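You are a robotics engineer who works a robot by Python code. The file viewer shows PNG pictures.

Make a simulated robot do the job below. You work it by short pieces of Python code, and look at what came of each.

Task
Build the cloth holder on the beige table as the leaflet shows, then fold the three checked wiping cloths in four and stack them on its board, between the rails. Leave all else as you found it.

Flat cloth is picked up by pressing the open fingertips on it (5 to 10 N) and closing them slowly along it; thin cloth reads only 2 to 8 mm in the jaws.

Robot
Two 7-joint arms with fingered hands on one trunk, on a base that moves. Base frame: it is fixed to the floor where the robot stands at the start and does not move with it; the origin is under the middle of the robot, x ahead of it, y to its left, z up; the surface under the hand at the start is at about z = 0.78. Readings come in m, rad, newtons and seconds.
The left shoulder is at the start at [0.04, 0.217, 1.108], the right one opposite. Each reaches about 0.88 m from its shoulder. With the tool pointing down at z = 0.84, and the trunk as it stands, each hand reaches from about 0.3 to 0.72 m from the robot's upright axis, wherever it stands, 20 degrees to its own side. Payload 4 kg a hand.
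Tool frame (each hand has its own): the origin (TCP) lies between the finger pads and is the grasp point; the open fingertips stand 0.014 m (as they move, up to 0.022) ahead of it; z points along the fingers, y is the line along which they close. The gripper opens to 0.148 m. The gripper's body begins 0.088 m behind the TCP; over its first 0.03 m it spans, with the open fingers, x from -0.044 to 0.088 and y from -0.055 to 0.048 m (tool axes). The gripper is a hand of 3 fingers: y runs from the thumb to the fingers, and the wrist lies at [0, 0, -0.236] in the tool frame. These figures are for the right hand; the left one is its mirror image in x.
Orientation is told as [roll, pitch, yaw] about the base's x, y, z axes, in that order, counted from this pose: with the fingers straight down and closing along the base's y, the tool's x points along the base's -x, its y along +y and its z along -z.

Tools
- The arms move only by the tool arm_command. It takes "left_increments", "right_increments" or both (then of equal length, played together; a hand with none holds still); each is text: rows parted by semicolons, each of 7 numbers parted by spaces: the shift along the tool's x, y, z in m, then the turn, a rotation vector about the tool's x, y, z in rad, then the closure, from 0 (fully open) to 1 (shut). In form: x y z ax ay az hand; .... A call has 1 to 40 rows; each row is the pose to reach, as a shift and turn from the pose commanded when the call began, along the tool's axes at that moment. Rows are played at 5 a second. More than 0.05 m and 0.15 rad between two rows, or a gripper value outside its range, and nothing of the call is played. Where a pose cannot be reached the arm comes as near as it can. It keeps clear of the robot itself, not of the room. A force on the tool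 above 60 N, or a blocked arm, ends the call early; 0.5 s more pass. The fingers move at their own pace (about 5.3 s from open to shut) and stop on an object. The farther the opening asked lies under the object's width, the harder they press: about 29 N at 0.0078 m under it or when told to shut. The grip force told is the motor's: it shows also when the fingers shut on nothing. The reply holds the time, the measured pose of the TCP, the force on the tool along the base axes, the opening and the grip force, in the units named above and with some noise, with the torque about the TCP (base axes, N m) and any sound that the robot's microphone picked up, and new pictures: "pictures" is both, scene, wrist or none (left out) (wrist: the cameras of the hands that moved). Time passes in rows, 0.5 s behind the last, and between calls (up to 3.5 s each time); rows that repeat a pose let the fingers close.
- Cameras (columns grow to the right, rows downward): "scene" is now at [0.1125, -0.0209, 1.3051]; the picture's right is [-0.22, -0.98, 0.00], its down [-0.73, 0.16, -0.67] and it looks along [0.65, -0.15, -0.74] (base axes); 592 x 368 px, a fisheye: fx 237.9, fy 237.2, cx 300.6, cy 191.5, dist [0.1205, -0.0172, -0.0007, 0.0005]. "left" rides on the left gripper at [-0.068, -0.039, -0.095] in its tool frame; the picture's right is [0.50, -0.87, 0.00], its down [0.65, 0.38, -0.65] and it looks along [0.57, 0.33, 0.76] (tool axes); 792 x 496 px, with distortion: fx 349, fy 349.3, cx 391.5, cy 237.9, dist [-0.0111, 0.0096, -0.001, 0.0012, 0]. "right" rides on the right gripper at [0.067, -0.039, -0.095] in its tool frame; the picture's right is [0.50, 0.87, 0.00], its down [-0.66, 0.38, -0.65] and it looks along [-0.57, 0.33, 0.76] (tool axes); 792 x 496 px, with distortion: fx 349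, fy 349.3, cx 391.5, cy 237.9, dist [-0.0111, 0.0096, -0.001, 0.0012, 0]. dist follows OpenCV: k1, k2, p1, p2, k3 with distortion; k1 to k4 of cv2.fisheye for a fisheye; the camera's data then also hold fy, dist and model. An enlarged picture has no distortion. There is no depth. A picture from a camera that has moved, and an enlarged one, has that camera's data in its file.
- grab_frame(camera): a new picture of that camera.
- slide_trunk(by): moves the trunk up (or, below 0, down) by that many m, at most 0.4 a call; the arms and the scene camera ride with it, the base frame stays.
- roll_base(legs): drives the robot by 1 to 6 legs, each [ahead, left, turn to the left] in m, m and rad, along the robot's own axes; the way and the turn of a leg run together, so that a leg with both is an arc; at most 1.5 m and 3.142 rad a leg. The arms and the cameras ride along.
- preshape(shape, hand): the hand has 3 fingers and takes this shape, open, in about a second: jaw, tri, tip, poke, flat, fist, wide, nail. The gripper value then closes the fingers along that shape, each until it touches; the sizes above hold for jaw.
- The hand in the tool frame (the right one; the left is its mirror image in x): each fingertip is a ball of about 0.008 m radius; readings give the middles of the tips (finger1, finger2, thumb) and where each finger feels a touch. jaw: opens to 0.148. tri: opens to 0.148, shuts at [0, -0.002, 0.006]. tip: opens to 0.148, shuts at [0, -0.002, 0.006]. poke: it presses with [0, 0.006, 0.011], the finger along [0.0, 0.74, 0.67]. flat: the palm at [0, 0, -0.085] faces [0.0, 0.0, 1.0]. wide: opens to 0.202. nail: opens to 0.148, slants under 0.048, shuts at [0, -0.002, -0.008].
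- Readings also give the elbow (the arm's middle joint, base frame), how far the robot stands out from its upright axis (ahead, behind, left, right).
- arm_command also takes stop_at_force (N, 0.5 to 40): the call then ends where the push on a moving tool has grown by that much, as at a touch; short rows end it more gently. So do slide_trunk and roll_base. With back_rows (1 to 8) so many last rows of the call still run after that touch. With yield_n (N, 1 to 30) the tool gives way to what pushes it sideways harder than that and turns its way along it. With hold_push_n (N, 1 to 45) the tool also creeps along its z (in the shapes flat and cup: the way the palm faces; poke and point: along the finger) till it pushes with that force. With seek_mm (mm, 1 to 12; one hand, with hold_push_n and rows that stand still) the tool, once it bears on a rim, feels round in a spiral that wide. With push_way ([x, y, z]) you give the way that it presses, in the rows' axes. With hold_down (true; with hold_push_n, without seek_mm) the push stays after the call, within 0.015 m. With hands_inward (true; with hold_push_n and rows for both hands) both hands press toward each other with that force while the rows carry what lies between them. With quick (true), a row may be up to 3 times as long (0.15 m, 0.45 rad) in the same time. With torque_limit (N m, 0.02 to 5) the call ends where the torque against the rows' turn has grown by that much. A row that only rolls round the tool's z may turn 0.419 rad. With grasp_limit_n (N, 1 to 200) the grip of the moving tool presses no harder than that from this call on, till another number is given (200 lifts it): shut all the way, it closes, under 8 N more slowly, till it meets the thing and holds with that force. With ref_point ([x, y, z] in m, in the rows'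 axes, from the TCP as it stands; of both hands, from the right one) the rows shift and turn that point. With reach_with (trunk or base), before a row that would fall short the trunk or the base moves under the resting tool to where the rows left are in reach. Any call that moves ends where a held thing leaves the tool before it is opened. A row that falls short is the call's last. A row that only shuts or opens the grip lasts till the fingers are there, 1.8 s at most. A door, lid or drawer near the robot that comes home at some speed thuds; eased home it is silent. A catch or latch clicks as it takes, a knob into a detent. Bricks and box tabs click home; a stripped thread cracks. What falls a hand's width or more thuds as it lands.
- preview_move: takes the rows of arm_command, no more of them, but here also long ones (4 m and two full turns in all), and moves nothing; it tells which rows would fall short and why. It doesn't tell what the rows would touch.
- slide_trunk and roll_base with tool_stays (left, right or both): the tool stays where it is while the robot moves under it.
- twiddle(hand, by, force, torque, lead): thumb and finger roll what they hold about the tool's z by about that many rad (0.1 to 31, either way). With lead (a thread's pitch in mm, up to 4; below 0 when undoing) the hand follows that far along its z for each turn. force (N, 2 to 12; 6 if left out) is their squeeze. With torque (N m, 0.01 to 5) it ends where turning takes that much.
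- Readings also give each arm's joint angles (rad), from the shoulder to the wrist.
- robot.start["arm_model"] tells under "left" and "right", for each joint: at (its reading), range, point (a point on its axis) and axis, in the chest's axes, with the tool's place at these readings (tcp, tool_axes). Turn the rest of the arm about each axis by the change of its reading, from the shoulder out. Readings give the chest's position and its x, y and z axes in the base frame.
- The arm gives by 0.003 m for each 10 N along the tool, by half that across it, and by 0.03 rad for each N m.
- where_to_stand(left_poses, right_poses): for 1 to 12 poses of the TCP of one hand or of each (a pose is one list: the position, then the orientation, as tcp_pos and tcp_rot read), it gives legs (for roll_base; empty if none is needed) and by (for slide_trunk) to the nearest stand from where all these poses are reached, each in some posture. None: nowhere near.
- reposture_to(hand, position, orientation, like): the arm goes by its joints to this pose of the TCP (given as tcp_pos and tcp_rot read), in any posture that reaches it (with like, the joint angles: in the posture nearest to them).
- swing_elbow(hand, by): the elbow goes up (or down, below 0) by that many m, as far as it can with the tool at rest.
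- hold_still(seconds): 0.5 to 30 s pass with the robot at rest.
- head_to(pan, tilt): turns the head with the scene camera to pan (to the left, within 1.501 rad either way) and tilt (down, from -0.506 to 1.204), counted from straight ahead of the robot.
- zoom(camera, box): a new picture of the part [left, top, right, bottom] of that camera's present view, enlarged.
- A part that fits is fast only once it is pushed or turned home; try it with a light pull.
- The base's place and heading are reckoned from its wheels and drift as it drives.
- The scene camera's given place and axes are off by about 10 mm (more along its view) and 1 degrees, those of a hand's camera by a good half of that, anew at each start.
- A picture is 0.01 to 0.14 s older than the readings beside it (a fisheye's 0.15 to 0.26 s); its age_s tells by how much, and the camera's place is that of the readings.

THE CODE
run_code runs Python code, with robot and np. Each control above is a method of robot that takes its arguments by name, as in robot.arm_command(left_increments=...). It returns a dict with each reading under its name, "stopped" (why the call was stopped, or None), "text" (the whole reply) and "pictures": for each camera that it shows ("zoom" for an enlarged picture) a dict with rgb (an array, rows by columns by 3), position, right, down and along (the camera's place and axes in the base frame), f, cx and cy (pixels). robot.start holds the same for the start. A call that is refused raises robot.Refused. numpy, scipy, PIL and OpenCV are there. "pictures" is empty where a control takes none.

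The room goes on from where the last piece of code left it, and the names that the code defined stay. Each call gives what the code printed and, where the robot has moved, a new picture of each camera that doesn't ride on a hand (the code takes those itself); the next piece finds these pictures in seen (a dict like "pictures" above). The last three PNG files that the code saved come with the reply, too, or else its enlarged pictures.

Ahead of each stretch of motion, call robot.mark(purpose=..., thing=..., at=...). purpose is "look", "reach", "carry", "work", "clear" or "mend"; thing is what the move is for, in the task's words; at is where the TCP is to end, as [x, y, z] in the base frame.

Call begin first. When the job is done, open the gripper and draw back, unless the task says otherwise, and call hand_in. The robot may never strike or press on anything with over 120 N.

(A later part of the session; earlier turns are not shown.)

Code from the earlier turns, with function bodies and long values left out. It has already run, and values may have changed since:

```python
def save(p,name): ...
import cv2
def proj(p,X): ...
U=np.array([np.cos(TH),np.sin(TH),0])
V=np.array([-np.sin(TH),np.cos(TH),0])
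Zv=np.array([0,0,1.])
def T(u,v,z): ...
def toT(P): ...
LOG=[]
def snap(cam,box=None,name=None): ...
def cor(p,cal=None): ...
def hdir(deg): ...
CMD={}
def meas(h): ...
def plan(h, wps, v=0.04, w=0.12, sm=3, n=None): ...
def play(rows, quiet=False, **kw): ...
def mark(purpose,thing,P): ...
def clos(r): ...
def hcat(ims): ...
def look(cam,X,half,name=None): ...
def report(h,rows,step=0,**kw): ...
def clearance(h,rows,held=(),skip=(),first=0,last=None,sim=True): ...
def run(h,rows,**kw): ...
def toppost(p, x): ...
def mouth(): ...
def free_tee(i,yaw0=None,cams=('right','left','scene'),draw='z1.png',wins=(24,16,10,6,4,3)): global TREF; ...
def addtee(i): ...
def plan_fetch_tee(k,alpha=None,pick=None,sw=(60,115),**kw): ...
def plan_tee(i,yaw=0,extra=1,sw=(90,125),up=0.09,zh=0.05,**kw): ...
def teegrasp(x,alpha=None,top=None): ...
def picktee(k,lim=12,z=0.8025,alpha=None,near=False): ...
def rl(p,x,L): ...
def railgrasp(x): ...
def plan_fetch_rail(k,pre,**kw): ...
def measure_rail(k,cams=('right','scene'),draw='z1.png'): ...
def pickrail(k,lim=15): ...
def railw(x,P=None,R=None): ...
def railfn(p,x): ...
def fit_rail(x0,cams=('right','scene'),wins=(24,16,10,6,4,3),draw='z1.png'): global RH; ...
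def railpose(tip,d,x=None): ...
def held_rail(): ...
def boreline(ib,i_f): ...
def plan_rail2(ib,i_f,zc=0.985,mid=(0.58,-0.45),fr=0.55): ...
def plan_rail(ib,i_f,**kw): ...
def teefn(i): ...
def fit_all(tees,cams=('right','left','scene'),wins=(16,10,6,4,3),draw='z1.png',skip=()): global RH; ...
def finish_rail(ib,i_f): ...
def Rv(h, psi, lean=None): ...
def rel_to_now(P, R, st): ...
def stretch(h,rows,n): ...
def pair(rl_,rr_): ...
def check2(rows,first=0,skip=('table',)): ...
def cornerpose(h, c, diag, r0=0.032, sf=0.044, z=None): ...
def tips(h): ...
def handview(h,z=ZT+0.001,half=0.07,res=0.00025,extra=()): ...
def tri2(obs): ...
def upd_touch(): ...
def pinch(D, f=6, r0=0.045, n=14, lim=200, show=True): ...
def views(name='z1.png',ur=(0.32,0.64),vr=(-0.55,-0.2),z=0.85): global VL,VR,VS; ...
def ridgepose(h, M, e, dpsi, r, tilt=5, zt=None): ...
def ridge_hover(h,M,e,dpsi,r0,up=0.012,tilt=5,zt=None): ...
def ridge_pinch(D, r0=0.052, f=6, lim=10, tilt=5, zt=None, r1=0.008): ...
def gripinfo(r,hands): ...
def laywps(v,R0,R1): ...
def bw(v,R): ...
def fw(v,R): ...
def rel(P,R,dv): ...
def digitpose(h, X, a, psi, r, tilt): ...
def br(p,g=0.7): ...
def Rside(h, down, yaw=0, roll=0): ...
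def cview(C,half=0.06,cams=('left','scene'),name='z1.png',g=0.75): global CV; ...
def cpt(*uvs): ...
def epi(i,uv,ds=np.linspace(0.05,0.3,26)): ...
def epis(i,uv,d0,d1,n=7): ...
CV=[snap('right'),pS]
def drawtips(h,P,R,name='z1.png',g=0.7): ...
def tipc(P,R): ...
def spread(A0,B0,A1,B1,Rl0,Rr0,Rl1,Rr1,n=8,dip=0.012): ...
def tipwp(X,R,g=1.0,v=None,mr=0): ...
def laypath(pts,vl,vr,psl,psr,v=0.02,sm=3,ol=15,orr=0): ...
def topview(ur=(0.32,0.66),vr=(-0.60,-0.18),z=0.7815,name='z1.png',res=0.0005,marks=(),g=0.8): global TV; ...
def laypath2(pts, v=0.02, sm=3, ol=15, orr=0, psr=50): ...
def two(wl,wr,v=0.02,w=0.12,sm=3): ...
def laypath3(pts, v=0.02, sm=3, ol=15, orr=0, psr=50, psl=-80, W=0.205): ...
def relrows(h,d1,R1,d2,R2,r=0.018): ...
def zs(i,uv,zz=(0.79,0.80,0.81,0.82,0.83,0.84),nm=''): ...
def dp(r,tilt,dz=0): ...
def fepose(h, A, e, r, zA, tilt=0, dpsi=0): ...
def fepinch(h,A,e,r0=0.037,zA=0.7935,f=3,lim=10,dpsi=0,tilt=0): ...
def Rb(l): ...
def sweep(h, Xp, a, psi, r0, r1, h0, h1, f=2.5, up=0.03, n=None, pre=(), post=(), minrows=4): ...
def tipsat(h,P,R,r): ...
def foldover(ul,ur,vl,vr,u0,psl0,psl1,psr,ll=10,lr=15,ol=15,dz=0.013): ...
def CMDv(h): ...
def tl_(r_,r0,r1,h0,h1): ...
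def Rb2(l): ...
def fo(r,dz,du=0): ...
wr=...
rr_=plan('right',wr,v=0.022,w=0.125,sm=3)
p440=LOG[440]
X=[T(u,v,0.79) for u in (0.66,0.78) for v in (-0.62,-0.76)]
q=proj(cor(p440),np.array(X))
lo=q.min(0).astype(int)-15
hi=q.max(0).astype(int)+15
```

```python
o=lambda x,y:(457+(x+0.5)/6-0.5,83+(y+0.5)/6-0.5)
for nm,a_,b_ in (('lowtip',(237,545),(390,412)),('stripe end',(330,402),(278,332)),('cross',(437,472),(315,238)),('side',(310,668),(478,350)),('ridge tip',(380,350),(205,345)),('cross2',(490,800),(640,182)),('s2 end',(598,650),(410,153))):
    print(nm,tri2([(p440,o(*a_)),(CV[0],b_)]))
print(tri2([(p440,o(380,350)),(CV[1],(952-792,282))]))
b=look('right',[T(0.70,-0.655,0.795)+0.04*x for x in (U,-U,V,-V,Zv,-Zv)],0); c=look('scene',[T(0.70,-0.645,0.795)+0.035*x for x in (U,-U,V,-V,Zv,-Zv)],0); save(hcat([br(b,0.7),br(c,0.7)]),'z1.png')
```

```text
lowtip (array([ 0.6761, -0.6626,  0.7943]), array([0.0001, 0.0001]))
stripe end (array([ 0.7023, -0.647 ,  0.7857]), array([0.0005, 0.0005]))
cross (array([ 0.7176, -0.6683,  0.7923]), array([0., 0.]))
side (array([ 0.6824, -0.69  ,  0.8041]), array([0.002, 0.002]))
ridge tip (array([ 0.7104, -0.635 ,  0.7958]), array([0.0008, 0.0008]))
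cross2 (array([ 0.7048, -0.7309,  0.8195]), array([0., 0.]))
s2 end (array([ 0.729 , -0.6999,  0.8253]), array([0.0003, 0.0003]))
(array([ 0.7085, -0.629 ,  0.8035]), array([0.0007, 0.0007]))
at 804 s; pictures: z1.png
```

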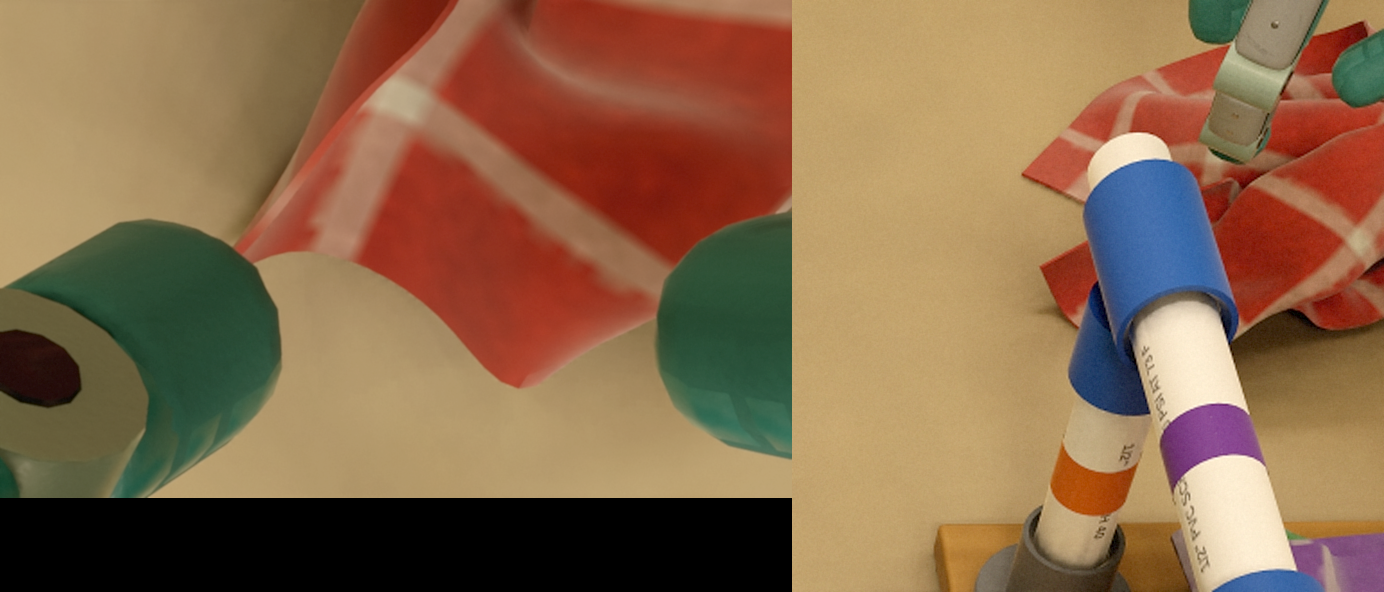

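```python
Rg=Rv('right',18,(-6,0)); r0=0.019; Xg=T(0.7145,-0.645,0.7955); Pg=Xg-0.006*Rg[:,2]
print(tipsat('right',Pg,Rg,r0))
rr_=plan('right',[(Pg+0.035*Zv,Rg,clos(r0),0.015),(Pg,Rg,clos(r0),0.008)],w=0.11,sm=2); print(report('right',rr_),clearance('right',rr_))
r=run('right',rr_); print([np.round(t,3) for t in tips('right')])
cview(T(0.712,-0.645,0.795),half=0.035,cams=('right','scene'),g=0.7)
```

```text
[array([ 0.729, -0.658,  0.797]), array([ 0.697, -0.651,  0.794]), array([ 0.718, -0.626,  0.796])]
{'n': 15, 'q': array([ 1.51,  0.38, -1.79,  0.77, -1.92,  1.49, -1.33]), 'margin': 0.74, 'j': 4, 'err': 0.001, 'elbz': 1.094, 'elb': array([ 0.43, -0.74,  1.09]), 'dq': 0.11, 'tcpz': 0.801} {'heaps': (-0.032, 14, 'tip'), 'table': (0.005, 14, 'tip'), 'railL': (0.037, 0, 'pip'), 'tee2': (0.049, 1, 'pip')}
right t=808.1 uvz [ 0.7148 -0.6436  0.7995] F [-0.7 -0.9  0.5] w 0.0208 gf 0.1 q [ 1.51  0.38 -1.8   0.77 -1.91  1.49 -1.33] stopped: None
elbow [ 0.427 -0.737  1.093]
[array([ 0.729, -0.656,  0.795]), array([ 0.697, -0.649,  0.792]), array([ 0.719, -0.624,  0.794])]
[792, 592]
at 808 s; pictures: scene, z1.png
```

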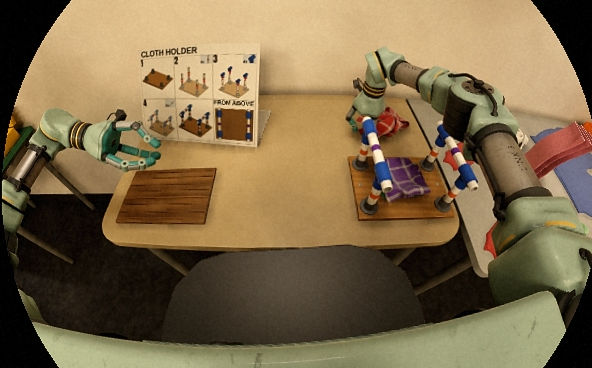

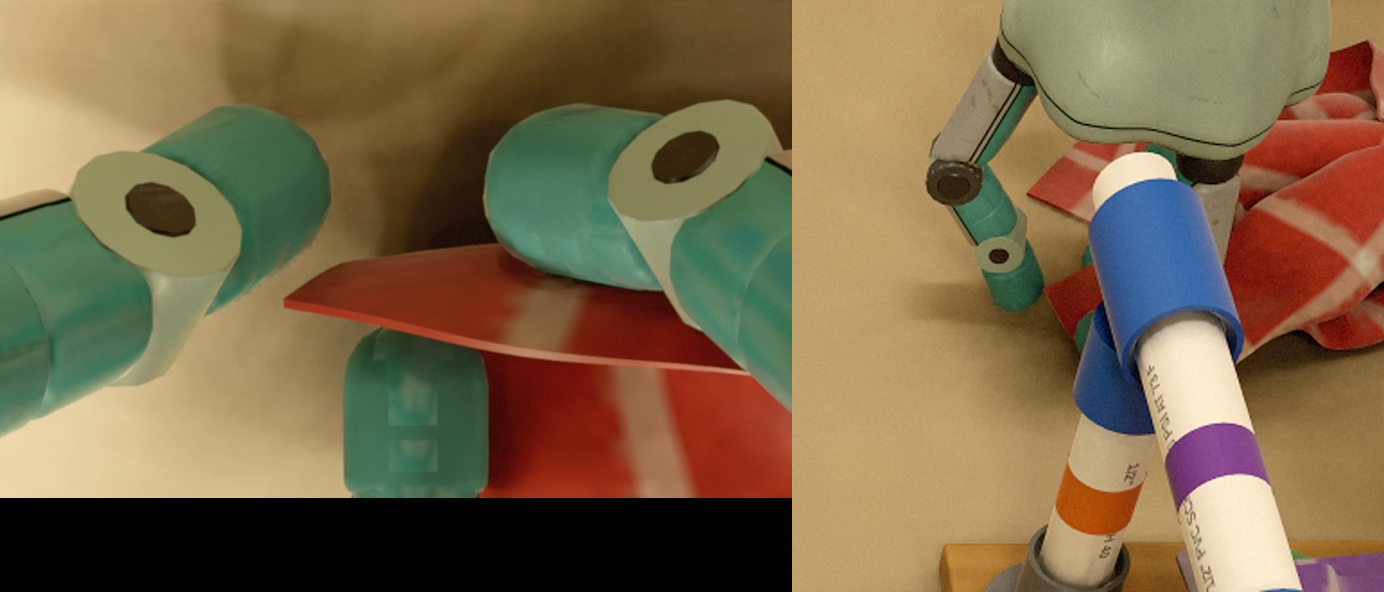

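```python
rs=np.linspace(r0,0.008,6)[1:]
rows_=[(Pg+(r0-x)/(r0-0.008)*(0.003*hdir(-72)+0.001*hdir(198)),Rg,min(clos(x),1)) for x in rs]; rows_+=[rows_[-1]]*2
r=play({'right':rows_},grasp_limit_n=10); gripinfo(r,['right'])
cview(T(0.712,-0.645,0.795),half=0.035,cams=('right','scene'),g=0.7)
```

```text
right t=810.7 uvz [ 0.7144 -0.6469  0.8004] F [-0.7 -0.8  0.5] w 0.0089 gf 10.2 q [ 1.51  0.39 -1.8   0.77 -1.91  1.49 -1.34] stopped: None
right [[0.0069, 0.0033, 0.004], [-0.0079, 0.004, 0.0034], [0.0004, -0.0086, 0.0039]] gaps f1-f2 0.0148 f1-th 0.0136 f2-th 0.0151 None
[792, 592]
at 811 s; pictures: scene, z1.png
```

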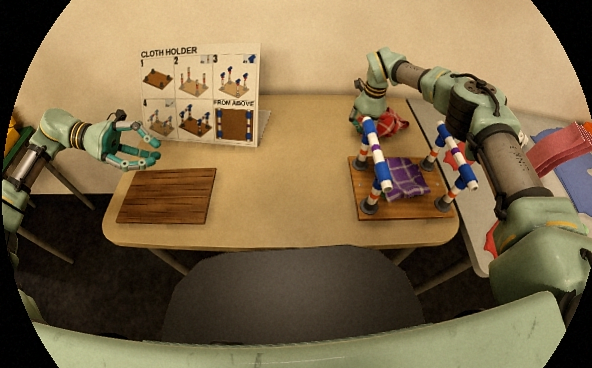

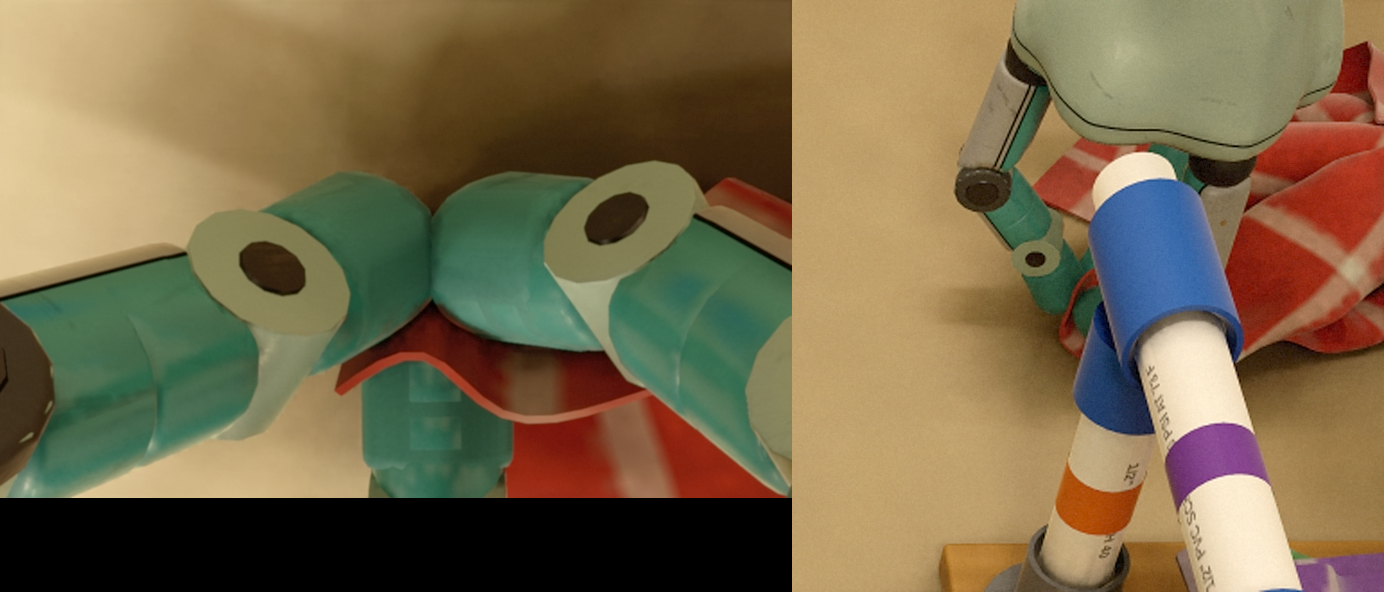

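```python
Pr,Rr=CMD['right']
wr=[(Pr+0.03*Zv,Rr,1.0,0.01),(T(0.72,-0.65,0.91),Rv('right',10,(-10,0)),1.0,0.018),(T(0.715,-0.60,1.05),Rv('right',-15,(-15,-2)),1.0,0.022),(T(0.68,-0.48,1.16),Rv('right',-45,(-18,-8)),1.0,0.022),(T(0.58,-0.435,1.19),Rv('right',-70,(-12,-8)),1.0,0.022),(T(0.48,-0.43,1.19),Rv('right',-90,(-4,-8)),1.0,0.018)]
rr_=plan('right',wr,sm=3); print(report('right',rr_),clearance('right',rr_))
mark('carry','red wiping cloth: hang it from its corner',rr_[-1][0])
r=run('right',rr_); gripinfo(r,['right'])
views(ur=(0.42,0.54),vr=(-0.53,-0.3),z=1.21)
```

```text
{'n': 36, 'q': array([ 2.13,  0.29, -1.42,  1.44, -1.87,  2.2 ,  1.08]), 'margin': 0.62, 'j': 2, 'err': 0.0011, 'elbz': 1.095, 'elb': array([ 0.38, -0.71,  1.32]), 'dq': 0.12, 'tcpz': 0.802} {'heaps': (-0.029, 0, 'tip'), 'table': (0.006, 0, 'tip'), 'railL': (0.039, 1, 'palm'), 'tee2': (0.054, 0, 'palm')}
right t=818.5 uvz [ 0.4801 -0.4296  1.1888] F [-0.4 -0.5  0.4] w 0.0089 gf 10.4 q [ 2.13  0.3  -1.43  1.45 -1.85  2.18  1.09] stopped: None
elbow [ 0.377 -0.711  1.318]
right [[0.0072, 0.0023, 0.0042], [-0.0079, 0.004, 0.0034], [0.0004, -0.0086, 0.0039]] gaps f1-f2 0.0152 f1-th 0.0129 f2-th 0.0151 None
at 819 s; pictures: scene, z1.png
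```

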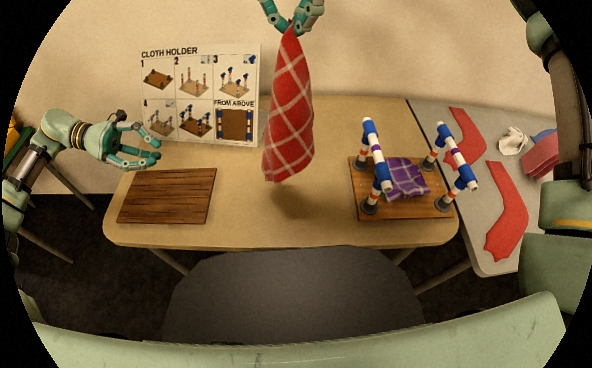

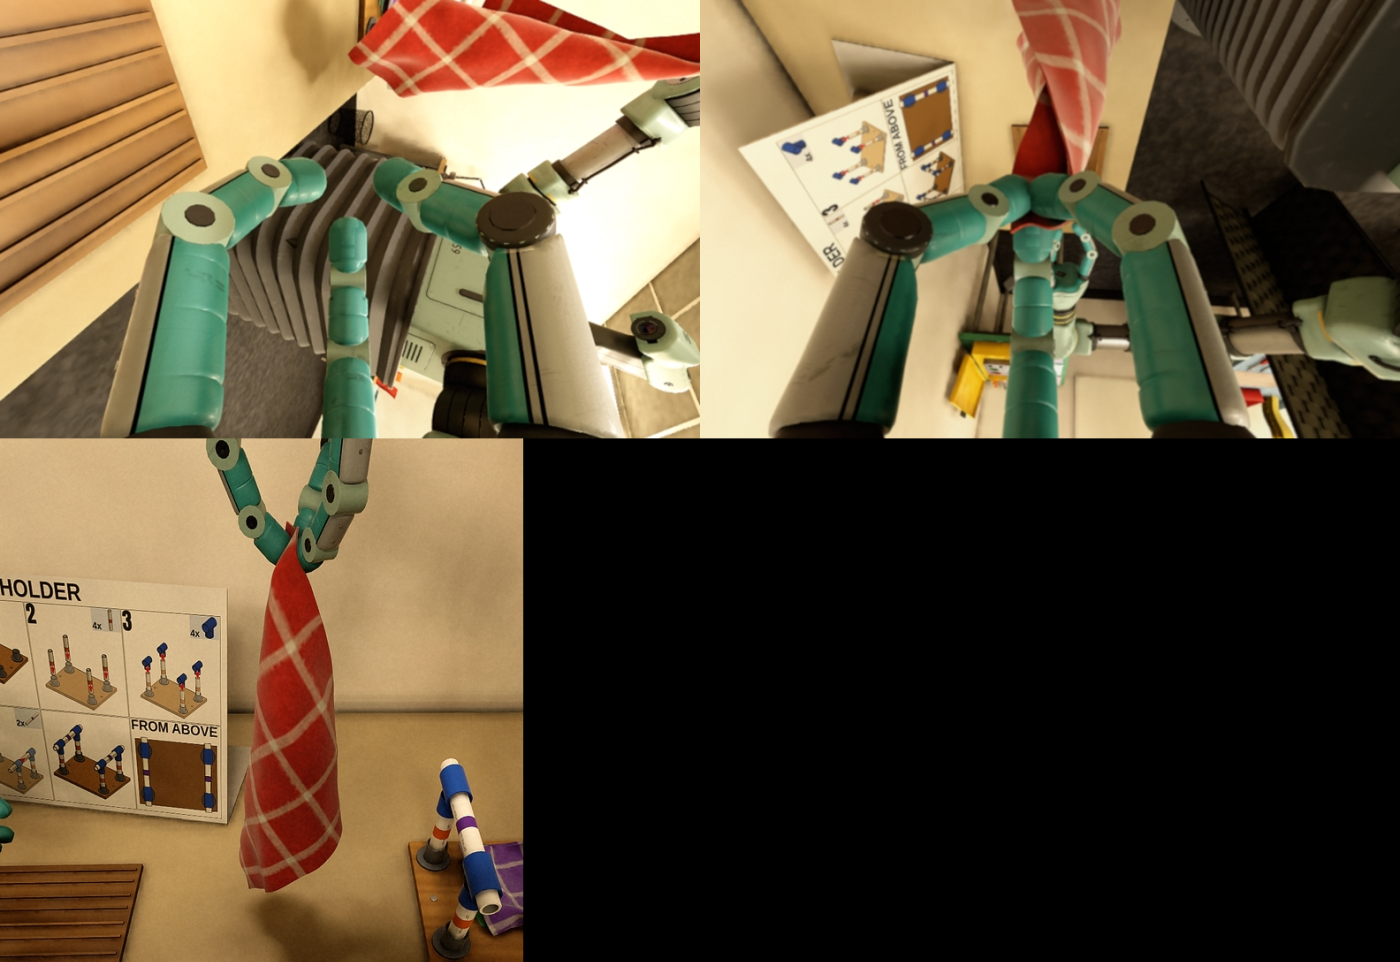

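```python
a=snap('left',[380,0,792,140]); b=snap('right',[290,0,540,220]); CV=[a,b]; save(hcat([br(a,0.75),br(b,0.8)]),'z1.png'); print(a['rgb'].shape,b['rgb'].shape)
print([np.round(t,3) for t in tips('right')])
```

```text
(498, 792, 3) (498, 792, 3)
[array([ 0.475, -0.434,  1.184]), array([ 0.481, -0.42 ,  1.187]), array([ 0.488, -0.434,  1.185])]
at 823 s; pictures: z1.png
```

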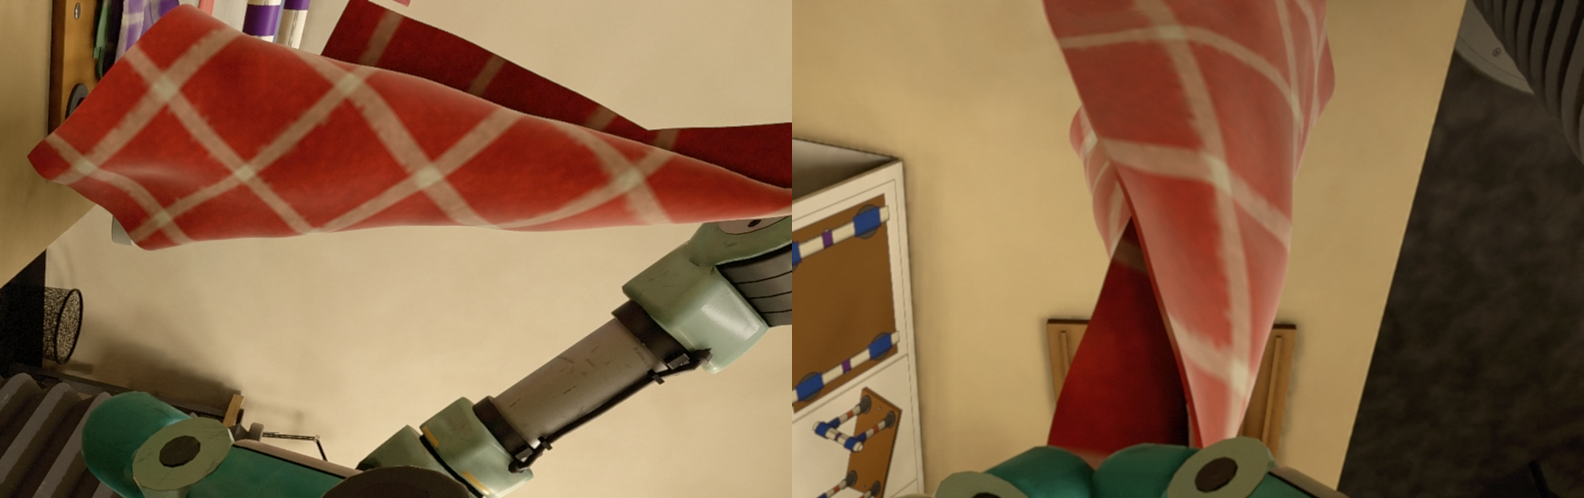

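```python
G=meas('right')[0]+0.004*meas('right')[1][:,2]
for uv in ((348,0),(392,15),(500,60),(613,112),(650,128),(322,55)):
    X=epi(0,uv,np.linspace(0.30,0.42,7)); print(uv,[(np.round(toT(x),3).tolist(),round(float(np.linalg.norm(x-G)),3),np.round(q).astype(int).tolist()) for x,q in zip(X,proj(cor(CV[1]),X)+[792,0])][1:6])
print(np.round(toT(CV[0]['position']),3))
```

```text
(348, 0) [([0.527, -0.352, 0.985], 0.219, [1038, 282]), ([0.525, -0.372, 0.984], 0.214, [1037, 235]), ([0.524, -0.391, 0.983], 0.21, [1036, 183]), ([0.523, -0.411, 0.982], 0.208, [1034, 126]), ([0.522, -0.431, 0.981], 0.208, [1032, 63])]
(392, 15) [([0.523, -0.352, 1.001], 0.204, [1041, 303]), ([0.522, -0.372, 1.001], 0.197, [1040, 257]), ([0.52, -0.392, 1.001], 0.192, [1039, 206]), ([0.519, -0.412, 1.001], 0.189, [1038, 149]), ([0.517, -0.431, 1.001], 0.188, [1037, 85])]
(500, 60) [([0.513, -0.348, 1.038], 0.17, [1055, 369]), ([0.511, -0.368, 1.041], 0.159, [1056, 327]), ([0.509, -0.388, 1.043], 0.15, [1057, 279]), ([0.507, -0.408, 1.046], 0.143, [1058, 225]), ([0.505, -0.427, 1.048], 0.139, [1059, 164])]
(613, 112) [([0.502, -0.34, 1.075], 0.143, [1074, 454]), ([0.499, -0.36, 1.08], 0.127, [1078, 421]), ([0.497, -0.379, 1.085], 0.113, [1081, 382]), ([0.494, -0.398, 1.089], 0.101, [1086, 337]), ([0.491, -0.417, 1.094], 0.092, [1091, 284])]
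(650, 128) [([0.499, -0.337, 1.086], 0.136, [1080, 484]), ([0.496, -0.356, 1.092], 0.119, [1084, 454]), ([0.493, -0.375, 1.097], 0.104, [1089, 419]), ([0.49, -0.394, 1.102], 0.09, [1094, 378]), ([0.487, -0.413, 1.108], 0.079, [1101, 330])]
(322, 55) [([0.51, -0.35, 0.981], 0.221, [1079, 282]), ([0.508, -0.37, 0.98], 0.215, [1082, 235]), ([0.506, -0.39, 0.979], 0.211, [1086, 184]), ([0.504, -0.409, 0.978], 0.21, [1090, 128]), ([0.501, -0.429, 0.976], 0.21, [1094, 66])]
[ 0.539 -0.038  1.001]
at 823 s; pictures: none, as the robot has not moved
```

```python
wr=[(T(0.48-0.025*t,-0.43,1.19-0.005*t),Rv('right',-90+100*t,(-4*(1-t),-8+3*t)),1.0) for t in (0.33,0.66,1)]
rr_=plan('right',wr,w=0.11,sm=4)
rl_=plan('left',[(T(0.475,-0.29,0.99),Rv('left',0,(0,82)),clos(0.019))],v=0.012,sm=3)
rows=pair(rl_,rr_)
if check2(rows):
    mark('reach','red wiping cloth: second corner',T(0.48,-0.39,0.99))
    r=play(rows); gripinfo(r,['right'])
    cview(T(0.475,-0.40,0.99),half=0.075,cams=('left','scene'),g=0.65)
```

```text
hands (0.193, 18, 'dip', 'tip')
left {'n': 20, 'q': array([ 0.87,  0.9 , -0.83,  1.73, -1.02,  1.24, -1.07]), 'margin': 0.78, 'j': 4, 'err': 0.0004, 'elbz': 0.979, 'elb': array([0.22, 0.07, 0.98]), 'dq': 0.03, 'tcpz': 0.965}
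     {}
right {'n': 20, 'q': array([ 2.2 ,  0.28, -1.54,  1.47, -1.71,  2.15, -0.63]), 'margin': 0.68, 'j': 6, 'err': 0.0011, 'elbz': 1.319, 'elb': array([ 0.36, -0.7 ,  1.34]), 'dq': 0.11, 'tcpz': 1.185}
     {}
every row is in reach
left fingertips at the last pose, as now bent (base frame): [[0.538, -0.177, 0.969], [0.51, -0.186, 0.986], [0.54, -0.182, 1.003]]
right fingertips at the last pose, as now bent (base frame): [[0.547, -0.32, 1.179], [0.531, -0.32, 1.18], [0.541, -0.309, 1.181]]
left t=827.9 uvz [ 0.4758 -0.2898  0.9873] F [ 3.2 -1.3  2. ] w 0.0218 gf 0.0 q [ 0.86  0.9  -0.82  1.73 -1.03  1.25 -1.07] stopped: None
right t=827.9 uvz [ 0.4549 -0.43    1.1843] F [-0.2 -0.8  0.5] w 0.0086 gf 9.6 q [ 2.21  0.28 -1.55  1.47 -1.69  2.14 -0.62] stopped: None
right [[0.0073, 0.0023, 0.0037], [-0.0079, 0.004, 0.0034], [0.0001, -0.0085, 0.0035]] gaps f1-f2 0.0153 f1-th 0.0130 f2-th 0.0148 None
[792, 592]
at 828 s; pictures: scene, z1.png
```

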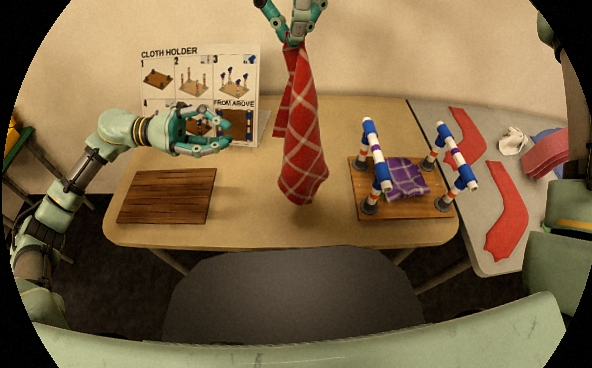

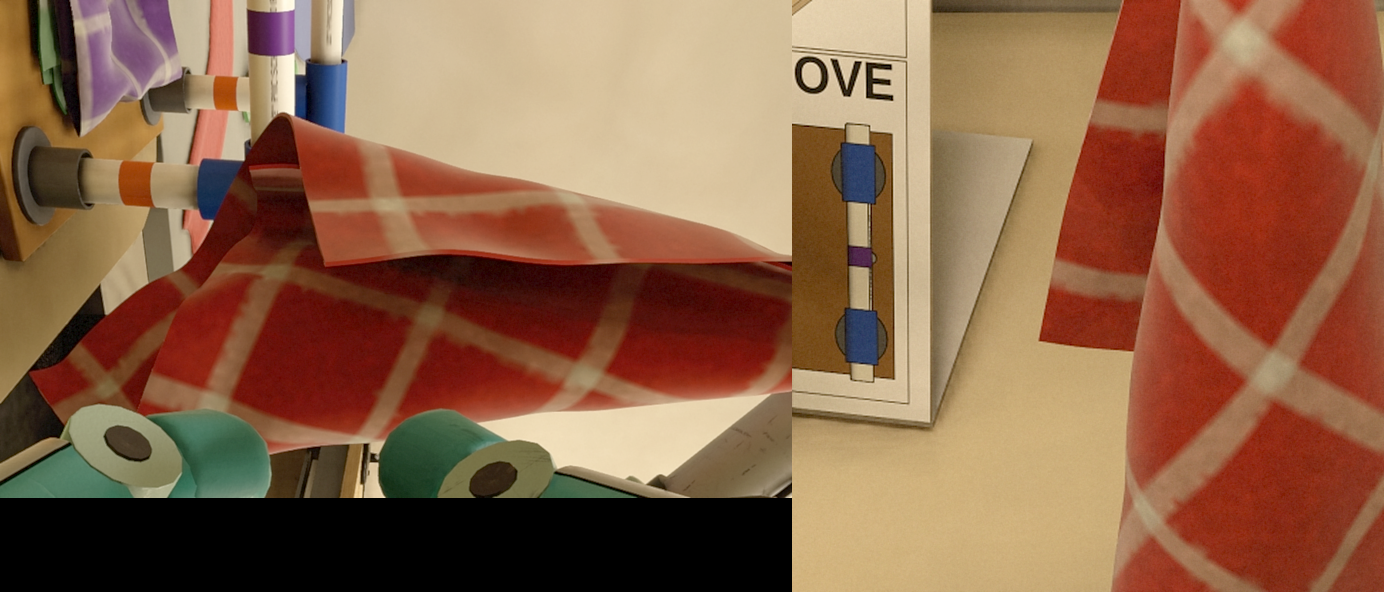

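```python
C=cpt((325,264),(1039,341)); print('corner',C)
print('s1',cpt((412,254),(1052,272)),'s2',cpt((610,263),(1093,112)))
print('bottom stripe'); epis(0,(312,207),0.19,0.25,7)
print(np.linalg.norm(T(*C[0])-tipc(*meas('right'))))
```

```text
corner (array([ 0.4842, -0.3842,  0.9751]), array([0.0004, 0.0004]))
s1 (array([ 0.4864, -0.3894,  0.9963]), array([0.0006, 0.0006])) s2 (array([ 0.482 , -0.4037,  1.0472]), array([0.0002, 0.0002]))
bottom stripe
(312, 207)
      [991 303] [ 0.502 -0.37   0.973]
      [1025  314] [ 0.499 -0.379  0.972]
      [1059  326] [ 0.496 -0.389  0.971]
      [1093  337] [ 0.493 -0.398  0.969]
      [1128  348] [ 0.49  -0.408  0.968]
      [1162  360] [ 0.486 -0.417  0.967]
      [1197  371] [ 0.483 -0.426  0.966]
0.21027113939802797
at 828 s; pictures: none, as the robot has not moved
```

```python
Rg=Rv('left',0,(0,82)); r0=0.019; Xg=T(0.492,-0.403,0.987); Pl,Rl=CMD['left']; off=meas('left')[0]-Pl; print(np.round(toT(off),4)); Pg=Xg-0.006*Rg[:,2]-off
rl_=plan('left',[(Pg+0.04*V,Rg,clos(r0),0.016),(Pg,Rg,clos(r0),0.008)],sm=3); print(report('left',rl_),clearance('left',rl_))
r=run('left',rl_); print([np.round(t,3) for t in tips('left')])
cview(T(0.487,-0.40,0.987),half=0.04,cams=('left','scene'),g=0.65)
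```

```text
[ 0.0008  0.0002 -0.0027]
{'n': 13, 'q': array([ 0.94,  0.69, -0.93,  1.77, -1.16,  1.02, -0.82]), 'margin': 0.74, 'j': 4, 'err': 0.0005, 'elbz': 0.961, 'elb': array([0.28, 0.01, 0.96]), 'dq': 0.03, 'tcpz': 0.99} {}
left t=830.9 uvz [ 0.4924 -0.397   0.988 ] F [ 3.7 -1.   1.8] w 0.0218 gf 0.0 q [ 0.95  0.7  -0.95  1.77 -1.14  1.   -0.82] stopped: None
elbow [0.28  0.012 0.965]
[array([ 0.501, -0.4  ,  0.971]), array([ 0.474, -0.403,  0.988]), array([ 0.502, -0.405,  1.003])]
[792, 592]
at 831 s; pictures: scene, z1.png
```

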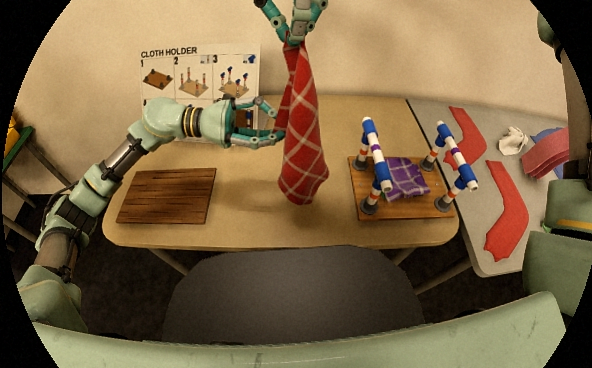

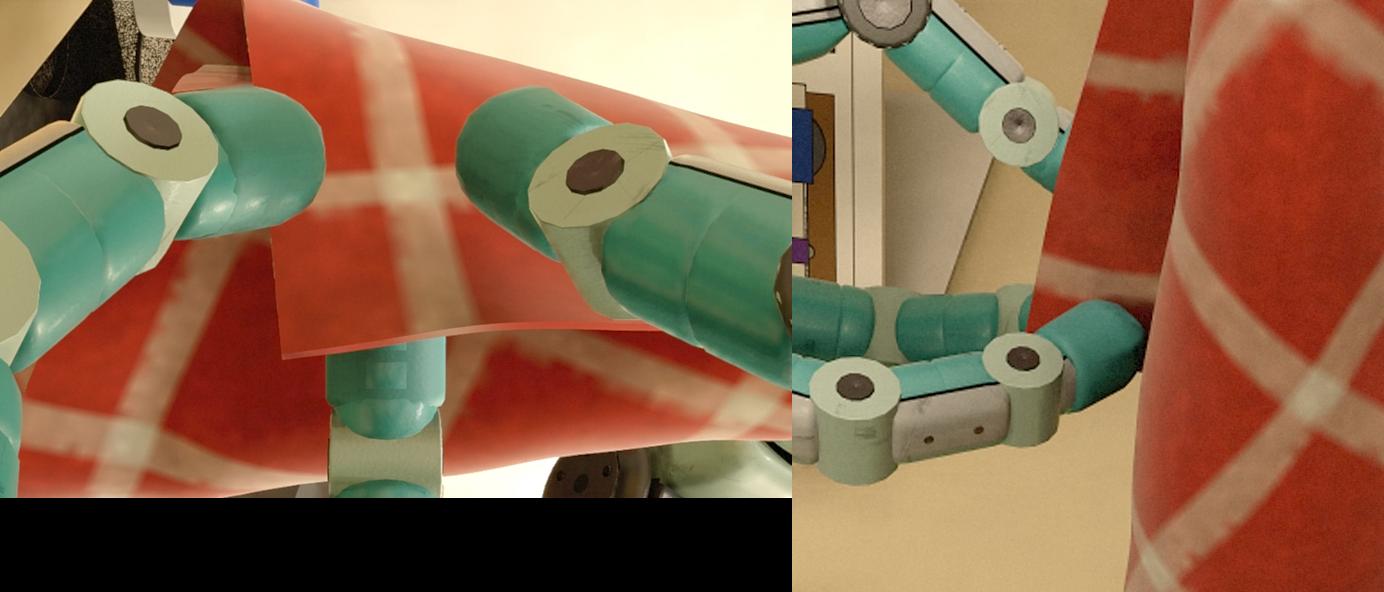

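```python
rs=np.linspace(r0,0.008,6)[1:]
rows_=[(Pg+(r0-x)/(r0-0.008)*(-0.004*U+0.001*V),Rg,min(clos(x),1)) for x in rs]; rows_+=[rows_[-1]]*2
r=play({'left':rows_},grasp_limit_n=10); gripinfo(r,['left'])
Pl,Rl=CMD['left']; Pr,Rr=CMD['right']
RlE=Rv('left',0,(-8,15)); RrE=Rv('right',125,(-8,0))
A0,B0=tipc(Pl,Rl),tipc(Pr,Rr); print(np.linalg.norm(A0-B0))
A1,B1=T(0.56,-0.27,1.068),T(0.56,-0.487,1.065)
rows=spread(A0,B0,A1,B1,Rl,Rr,RlE,RrE,n=10,dip=0.008); ok=check2(rows)
print([round(float(np.linalg.norm(tipc(*a[:2])-tipc(*b[:2]))),3) for a,b in zip(rows['left'],rows['right'])])
```

```text
left t=834.3 uvz [ 0.4879 -0.3967  0.9882] F [ 3.9 -0.9  1.7] w 0.0066 gf 11.0 q [ 0.94  0.7  -0.94  1.79 -1.14  1.   -0.81] stopped: None
left [[-0.0077, 0.0029, 0.0039], [0.008, 0.0041, 0.0052], [-0.0001, -0.0076, 0.0037]] gaps f1-f2 0.0158 f1-th 0.0130 f2-th 0.0143 None
0.1939740813863256
hands (0.098, 20, 'palm', 'cam')
left {'n': 25, 'q': array([ 1.91,  0.6 , -1.55,  1.51, -1.81,  1.83, -0.73]), 'margin': 0.72, 'j': 4, 'err': 0.0006, 'elbz': 0.964, 'elb': array([ 0.33, -0.02,  1.23]), 'dq': 0.05, 'tcpz': 0.991}
     {}
right {'n': 25, 'q': array([ 2.09,  0.36, -1.79,  1.52, -1.8 ,  1.84, -2.64]), 'margin': 0.36, 'j': 7, 'err': 0.0009, 'elbz': 1.29, 'elb': array([ 0.39, -0.73,  1.29]), 'dq': 0.11, 'tcpz': 1.071}
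     {}
every row is in reach
left fingertips at the last pose, as now bent (base frame): [[0.61, -0.13, 1.066], [0.598, -0.14, 1.065], [0.612, -0.143, 1.069]]
right fingertips at the last pose, as now bent (base frame): [[0.654, -0.342, 1.067], [0.661, -0.356, 1.066], [0.647, -0.352, 1.065]]
[0.194, 0.193, 0.192, 0.192, 0.192, 0.192, 0.193, 0.193, 0.194, 0.195, 0.196, 0.197, 0.198, 0.199, 0.2, 0.201, 0.203, 0.204, 0.206, 0.207, 0.209, 0.212, 0.215, 0.217, 0.217]
at 835 s; pictures: scene
```

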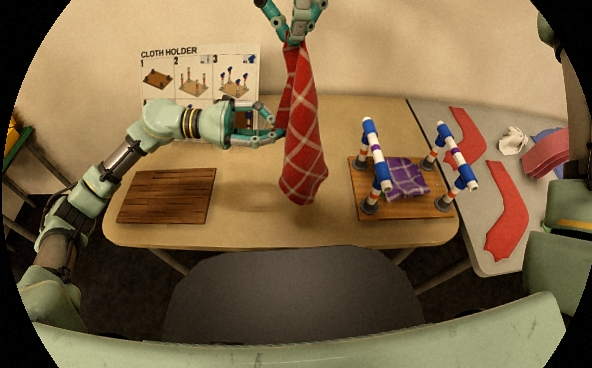

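```python
mark('work','red wiping cloth: spread it by two corners',rows['right'][-1][0])
r=play(rows); gripinfo(r,['left','right'])
views(ur=(0.50,0.62),vr=(-0.55,-0.22),z=1.10)
```

```text
off by left 0.0033 0.003
left t=841.1 uvz [ 0.5598 -0.269   1.0705] F [ 0.3 -1.5 -0.3] w 0.0066 gf 10.1 q [ 1.9   0.61 -1.54  1.53 -1.82  1.82 -0.72] stopped: None
right t=841.1 uvz [ 0.5601 -0.4879  1.0696] F [-0.8  0.2  0.8] w 0.0086 gf 10.3 q [ 2.08  0.37 -1.78  1.52 -1.81  1.84 -2.64] stopped: None
left [[-0.0069, 0.0026, 0.0032], [0.0096, 0.0026, 0.005], [-0.0003, -0.0076, 0.0055]] gaps f1-f2 0.0166 f1-th 0.0124 f2-th 0.0142 None
right [[0.0073, 0.0023, 0.0037], [-0.0079, 0.004, 0.0034], [0.0001, -0.0085, 0.0035]] gaps f1-f2 0.0153 f1-th 0.0130 f2-th 0.0148 None
at 842 s; pictures: scene, z1.png
```

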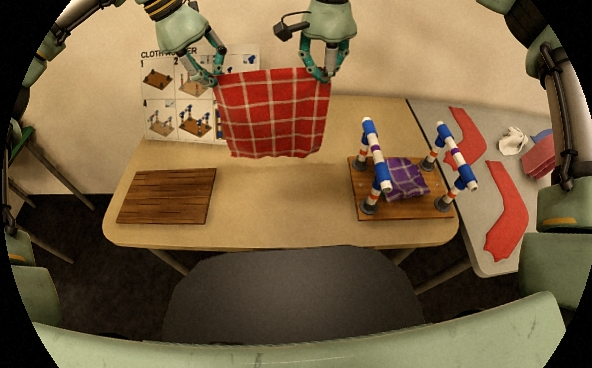

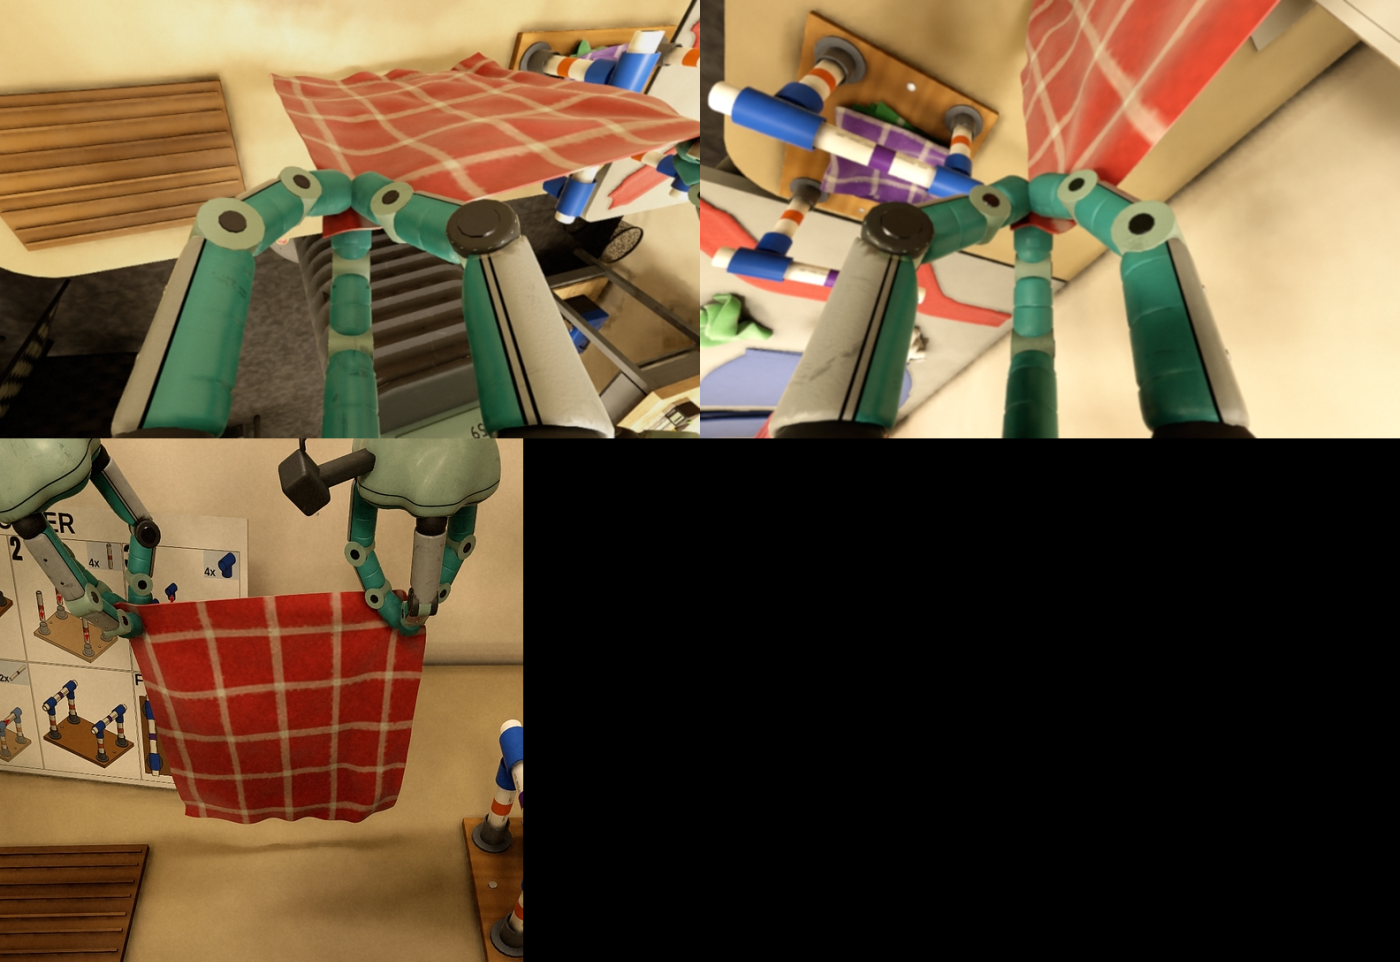

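```python
pts=[(0.575,1.03,1.027,-8,-8,-0.278,0.012),(0.53,0.967,0.964,-6,-6,-0.283),(0.448,0.908,0.905,-2,-2,-0.286),(0.362,0.873,0.87,2,2,-0.287)]
rows=laypath3(pts,v=0.016,ol=15,psl=0,psr=120,W=0.215); ok=check2(rows)
if ok:
    mark('work','red wiping cloth: lay its lower half for the first fold',rows['right'][-1][0])
    r=play(rows); gripinfo(r,['left','right'])
    topview(); pL=snap('left'); pR=snap('right'); save(hcat([pL['rgb'],pR['rgb']]),'z2.png')
```

```text
hands (0.096, 5, 'palm', 'cam')
left {'n': 24, 'q': array([ 1.51,  0.83, -1.56,  2.32, -2.02,  1.57, -0.09]), 'margin': 0.19, 'j': 4, 'err': 0.0005, 'elbz': 1.106, 'elb': array([0.3 , 0.05, 1.11]), 'dq': 0.05, 'tcpz': 0.879}
     {}
right {'n': 24, 'q': array([ 1.71,  0.49, -1.77,  2.3 , -2.04,  1.65, -1.78]), 'margin': 0.21, 'j': 4, 'err': 0.0005, 'elbz': 1.163, 'elb': array([ 0.42, -0.77,  1.16]), 'dq': 0.05, 'tcpz': 0.876}
     {'tee3': (0.037, 20, 'pip'), 'railL': (0.04, 21, 'pip'), 'post3': (0.047, 20, 'pip')}
every row is in reach
left fingertips at the last pose, as now bent (base frame): [[0.421, -0.192, 0.871], [0.408, -0.202, 0.873], [0.422, -0.204, 0.873]]
right fingertips at the last pose, as now bent (base frame): [[0.466, -0.401, 0.871], [0.471, -0.415, 0.87], [0.458, -0.41, 0.871]]
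left t=850.7 uvz [ 0.3621 -0.2851  0.8766] F [ 1.4 -1.1  0.4] w 0.0063 gf 10.2 q [ 1.51  0.82 -1.56  2.32 -2.02  1.58 -0.09] stopped: None
right t=850.7 uvz [ 0.3629 -0.5026  0.8745] F [-0.6  0.2  0.5] w 0.0086 gf 9.3 q [ 1.7   0.48 -1.77  2.29 -2.04  1.66 -1.78] stopped: None
left [[-0.0069, 0.0026, 0.0032], [0.0096, 0.0026, 0.005], [-0.0003, -0.0076, 0.0055]] gaps f1-f2 0.0166 f1-th 0.0124 f2-th 0.0142 None
right [[0.0073, 0.0023, 0.0037], [-0.0079, 0.004, 0.0034], [0.0001, -0.0085, 0.0035]] gaps f1-f2 0.0153 f1-th 0.0130 f2-th 0.0148 None
at 852 s; pictures: scene, z1.png, z2.png
```

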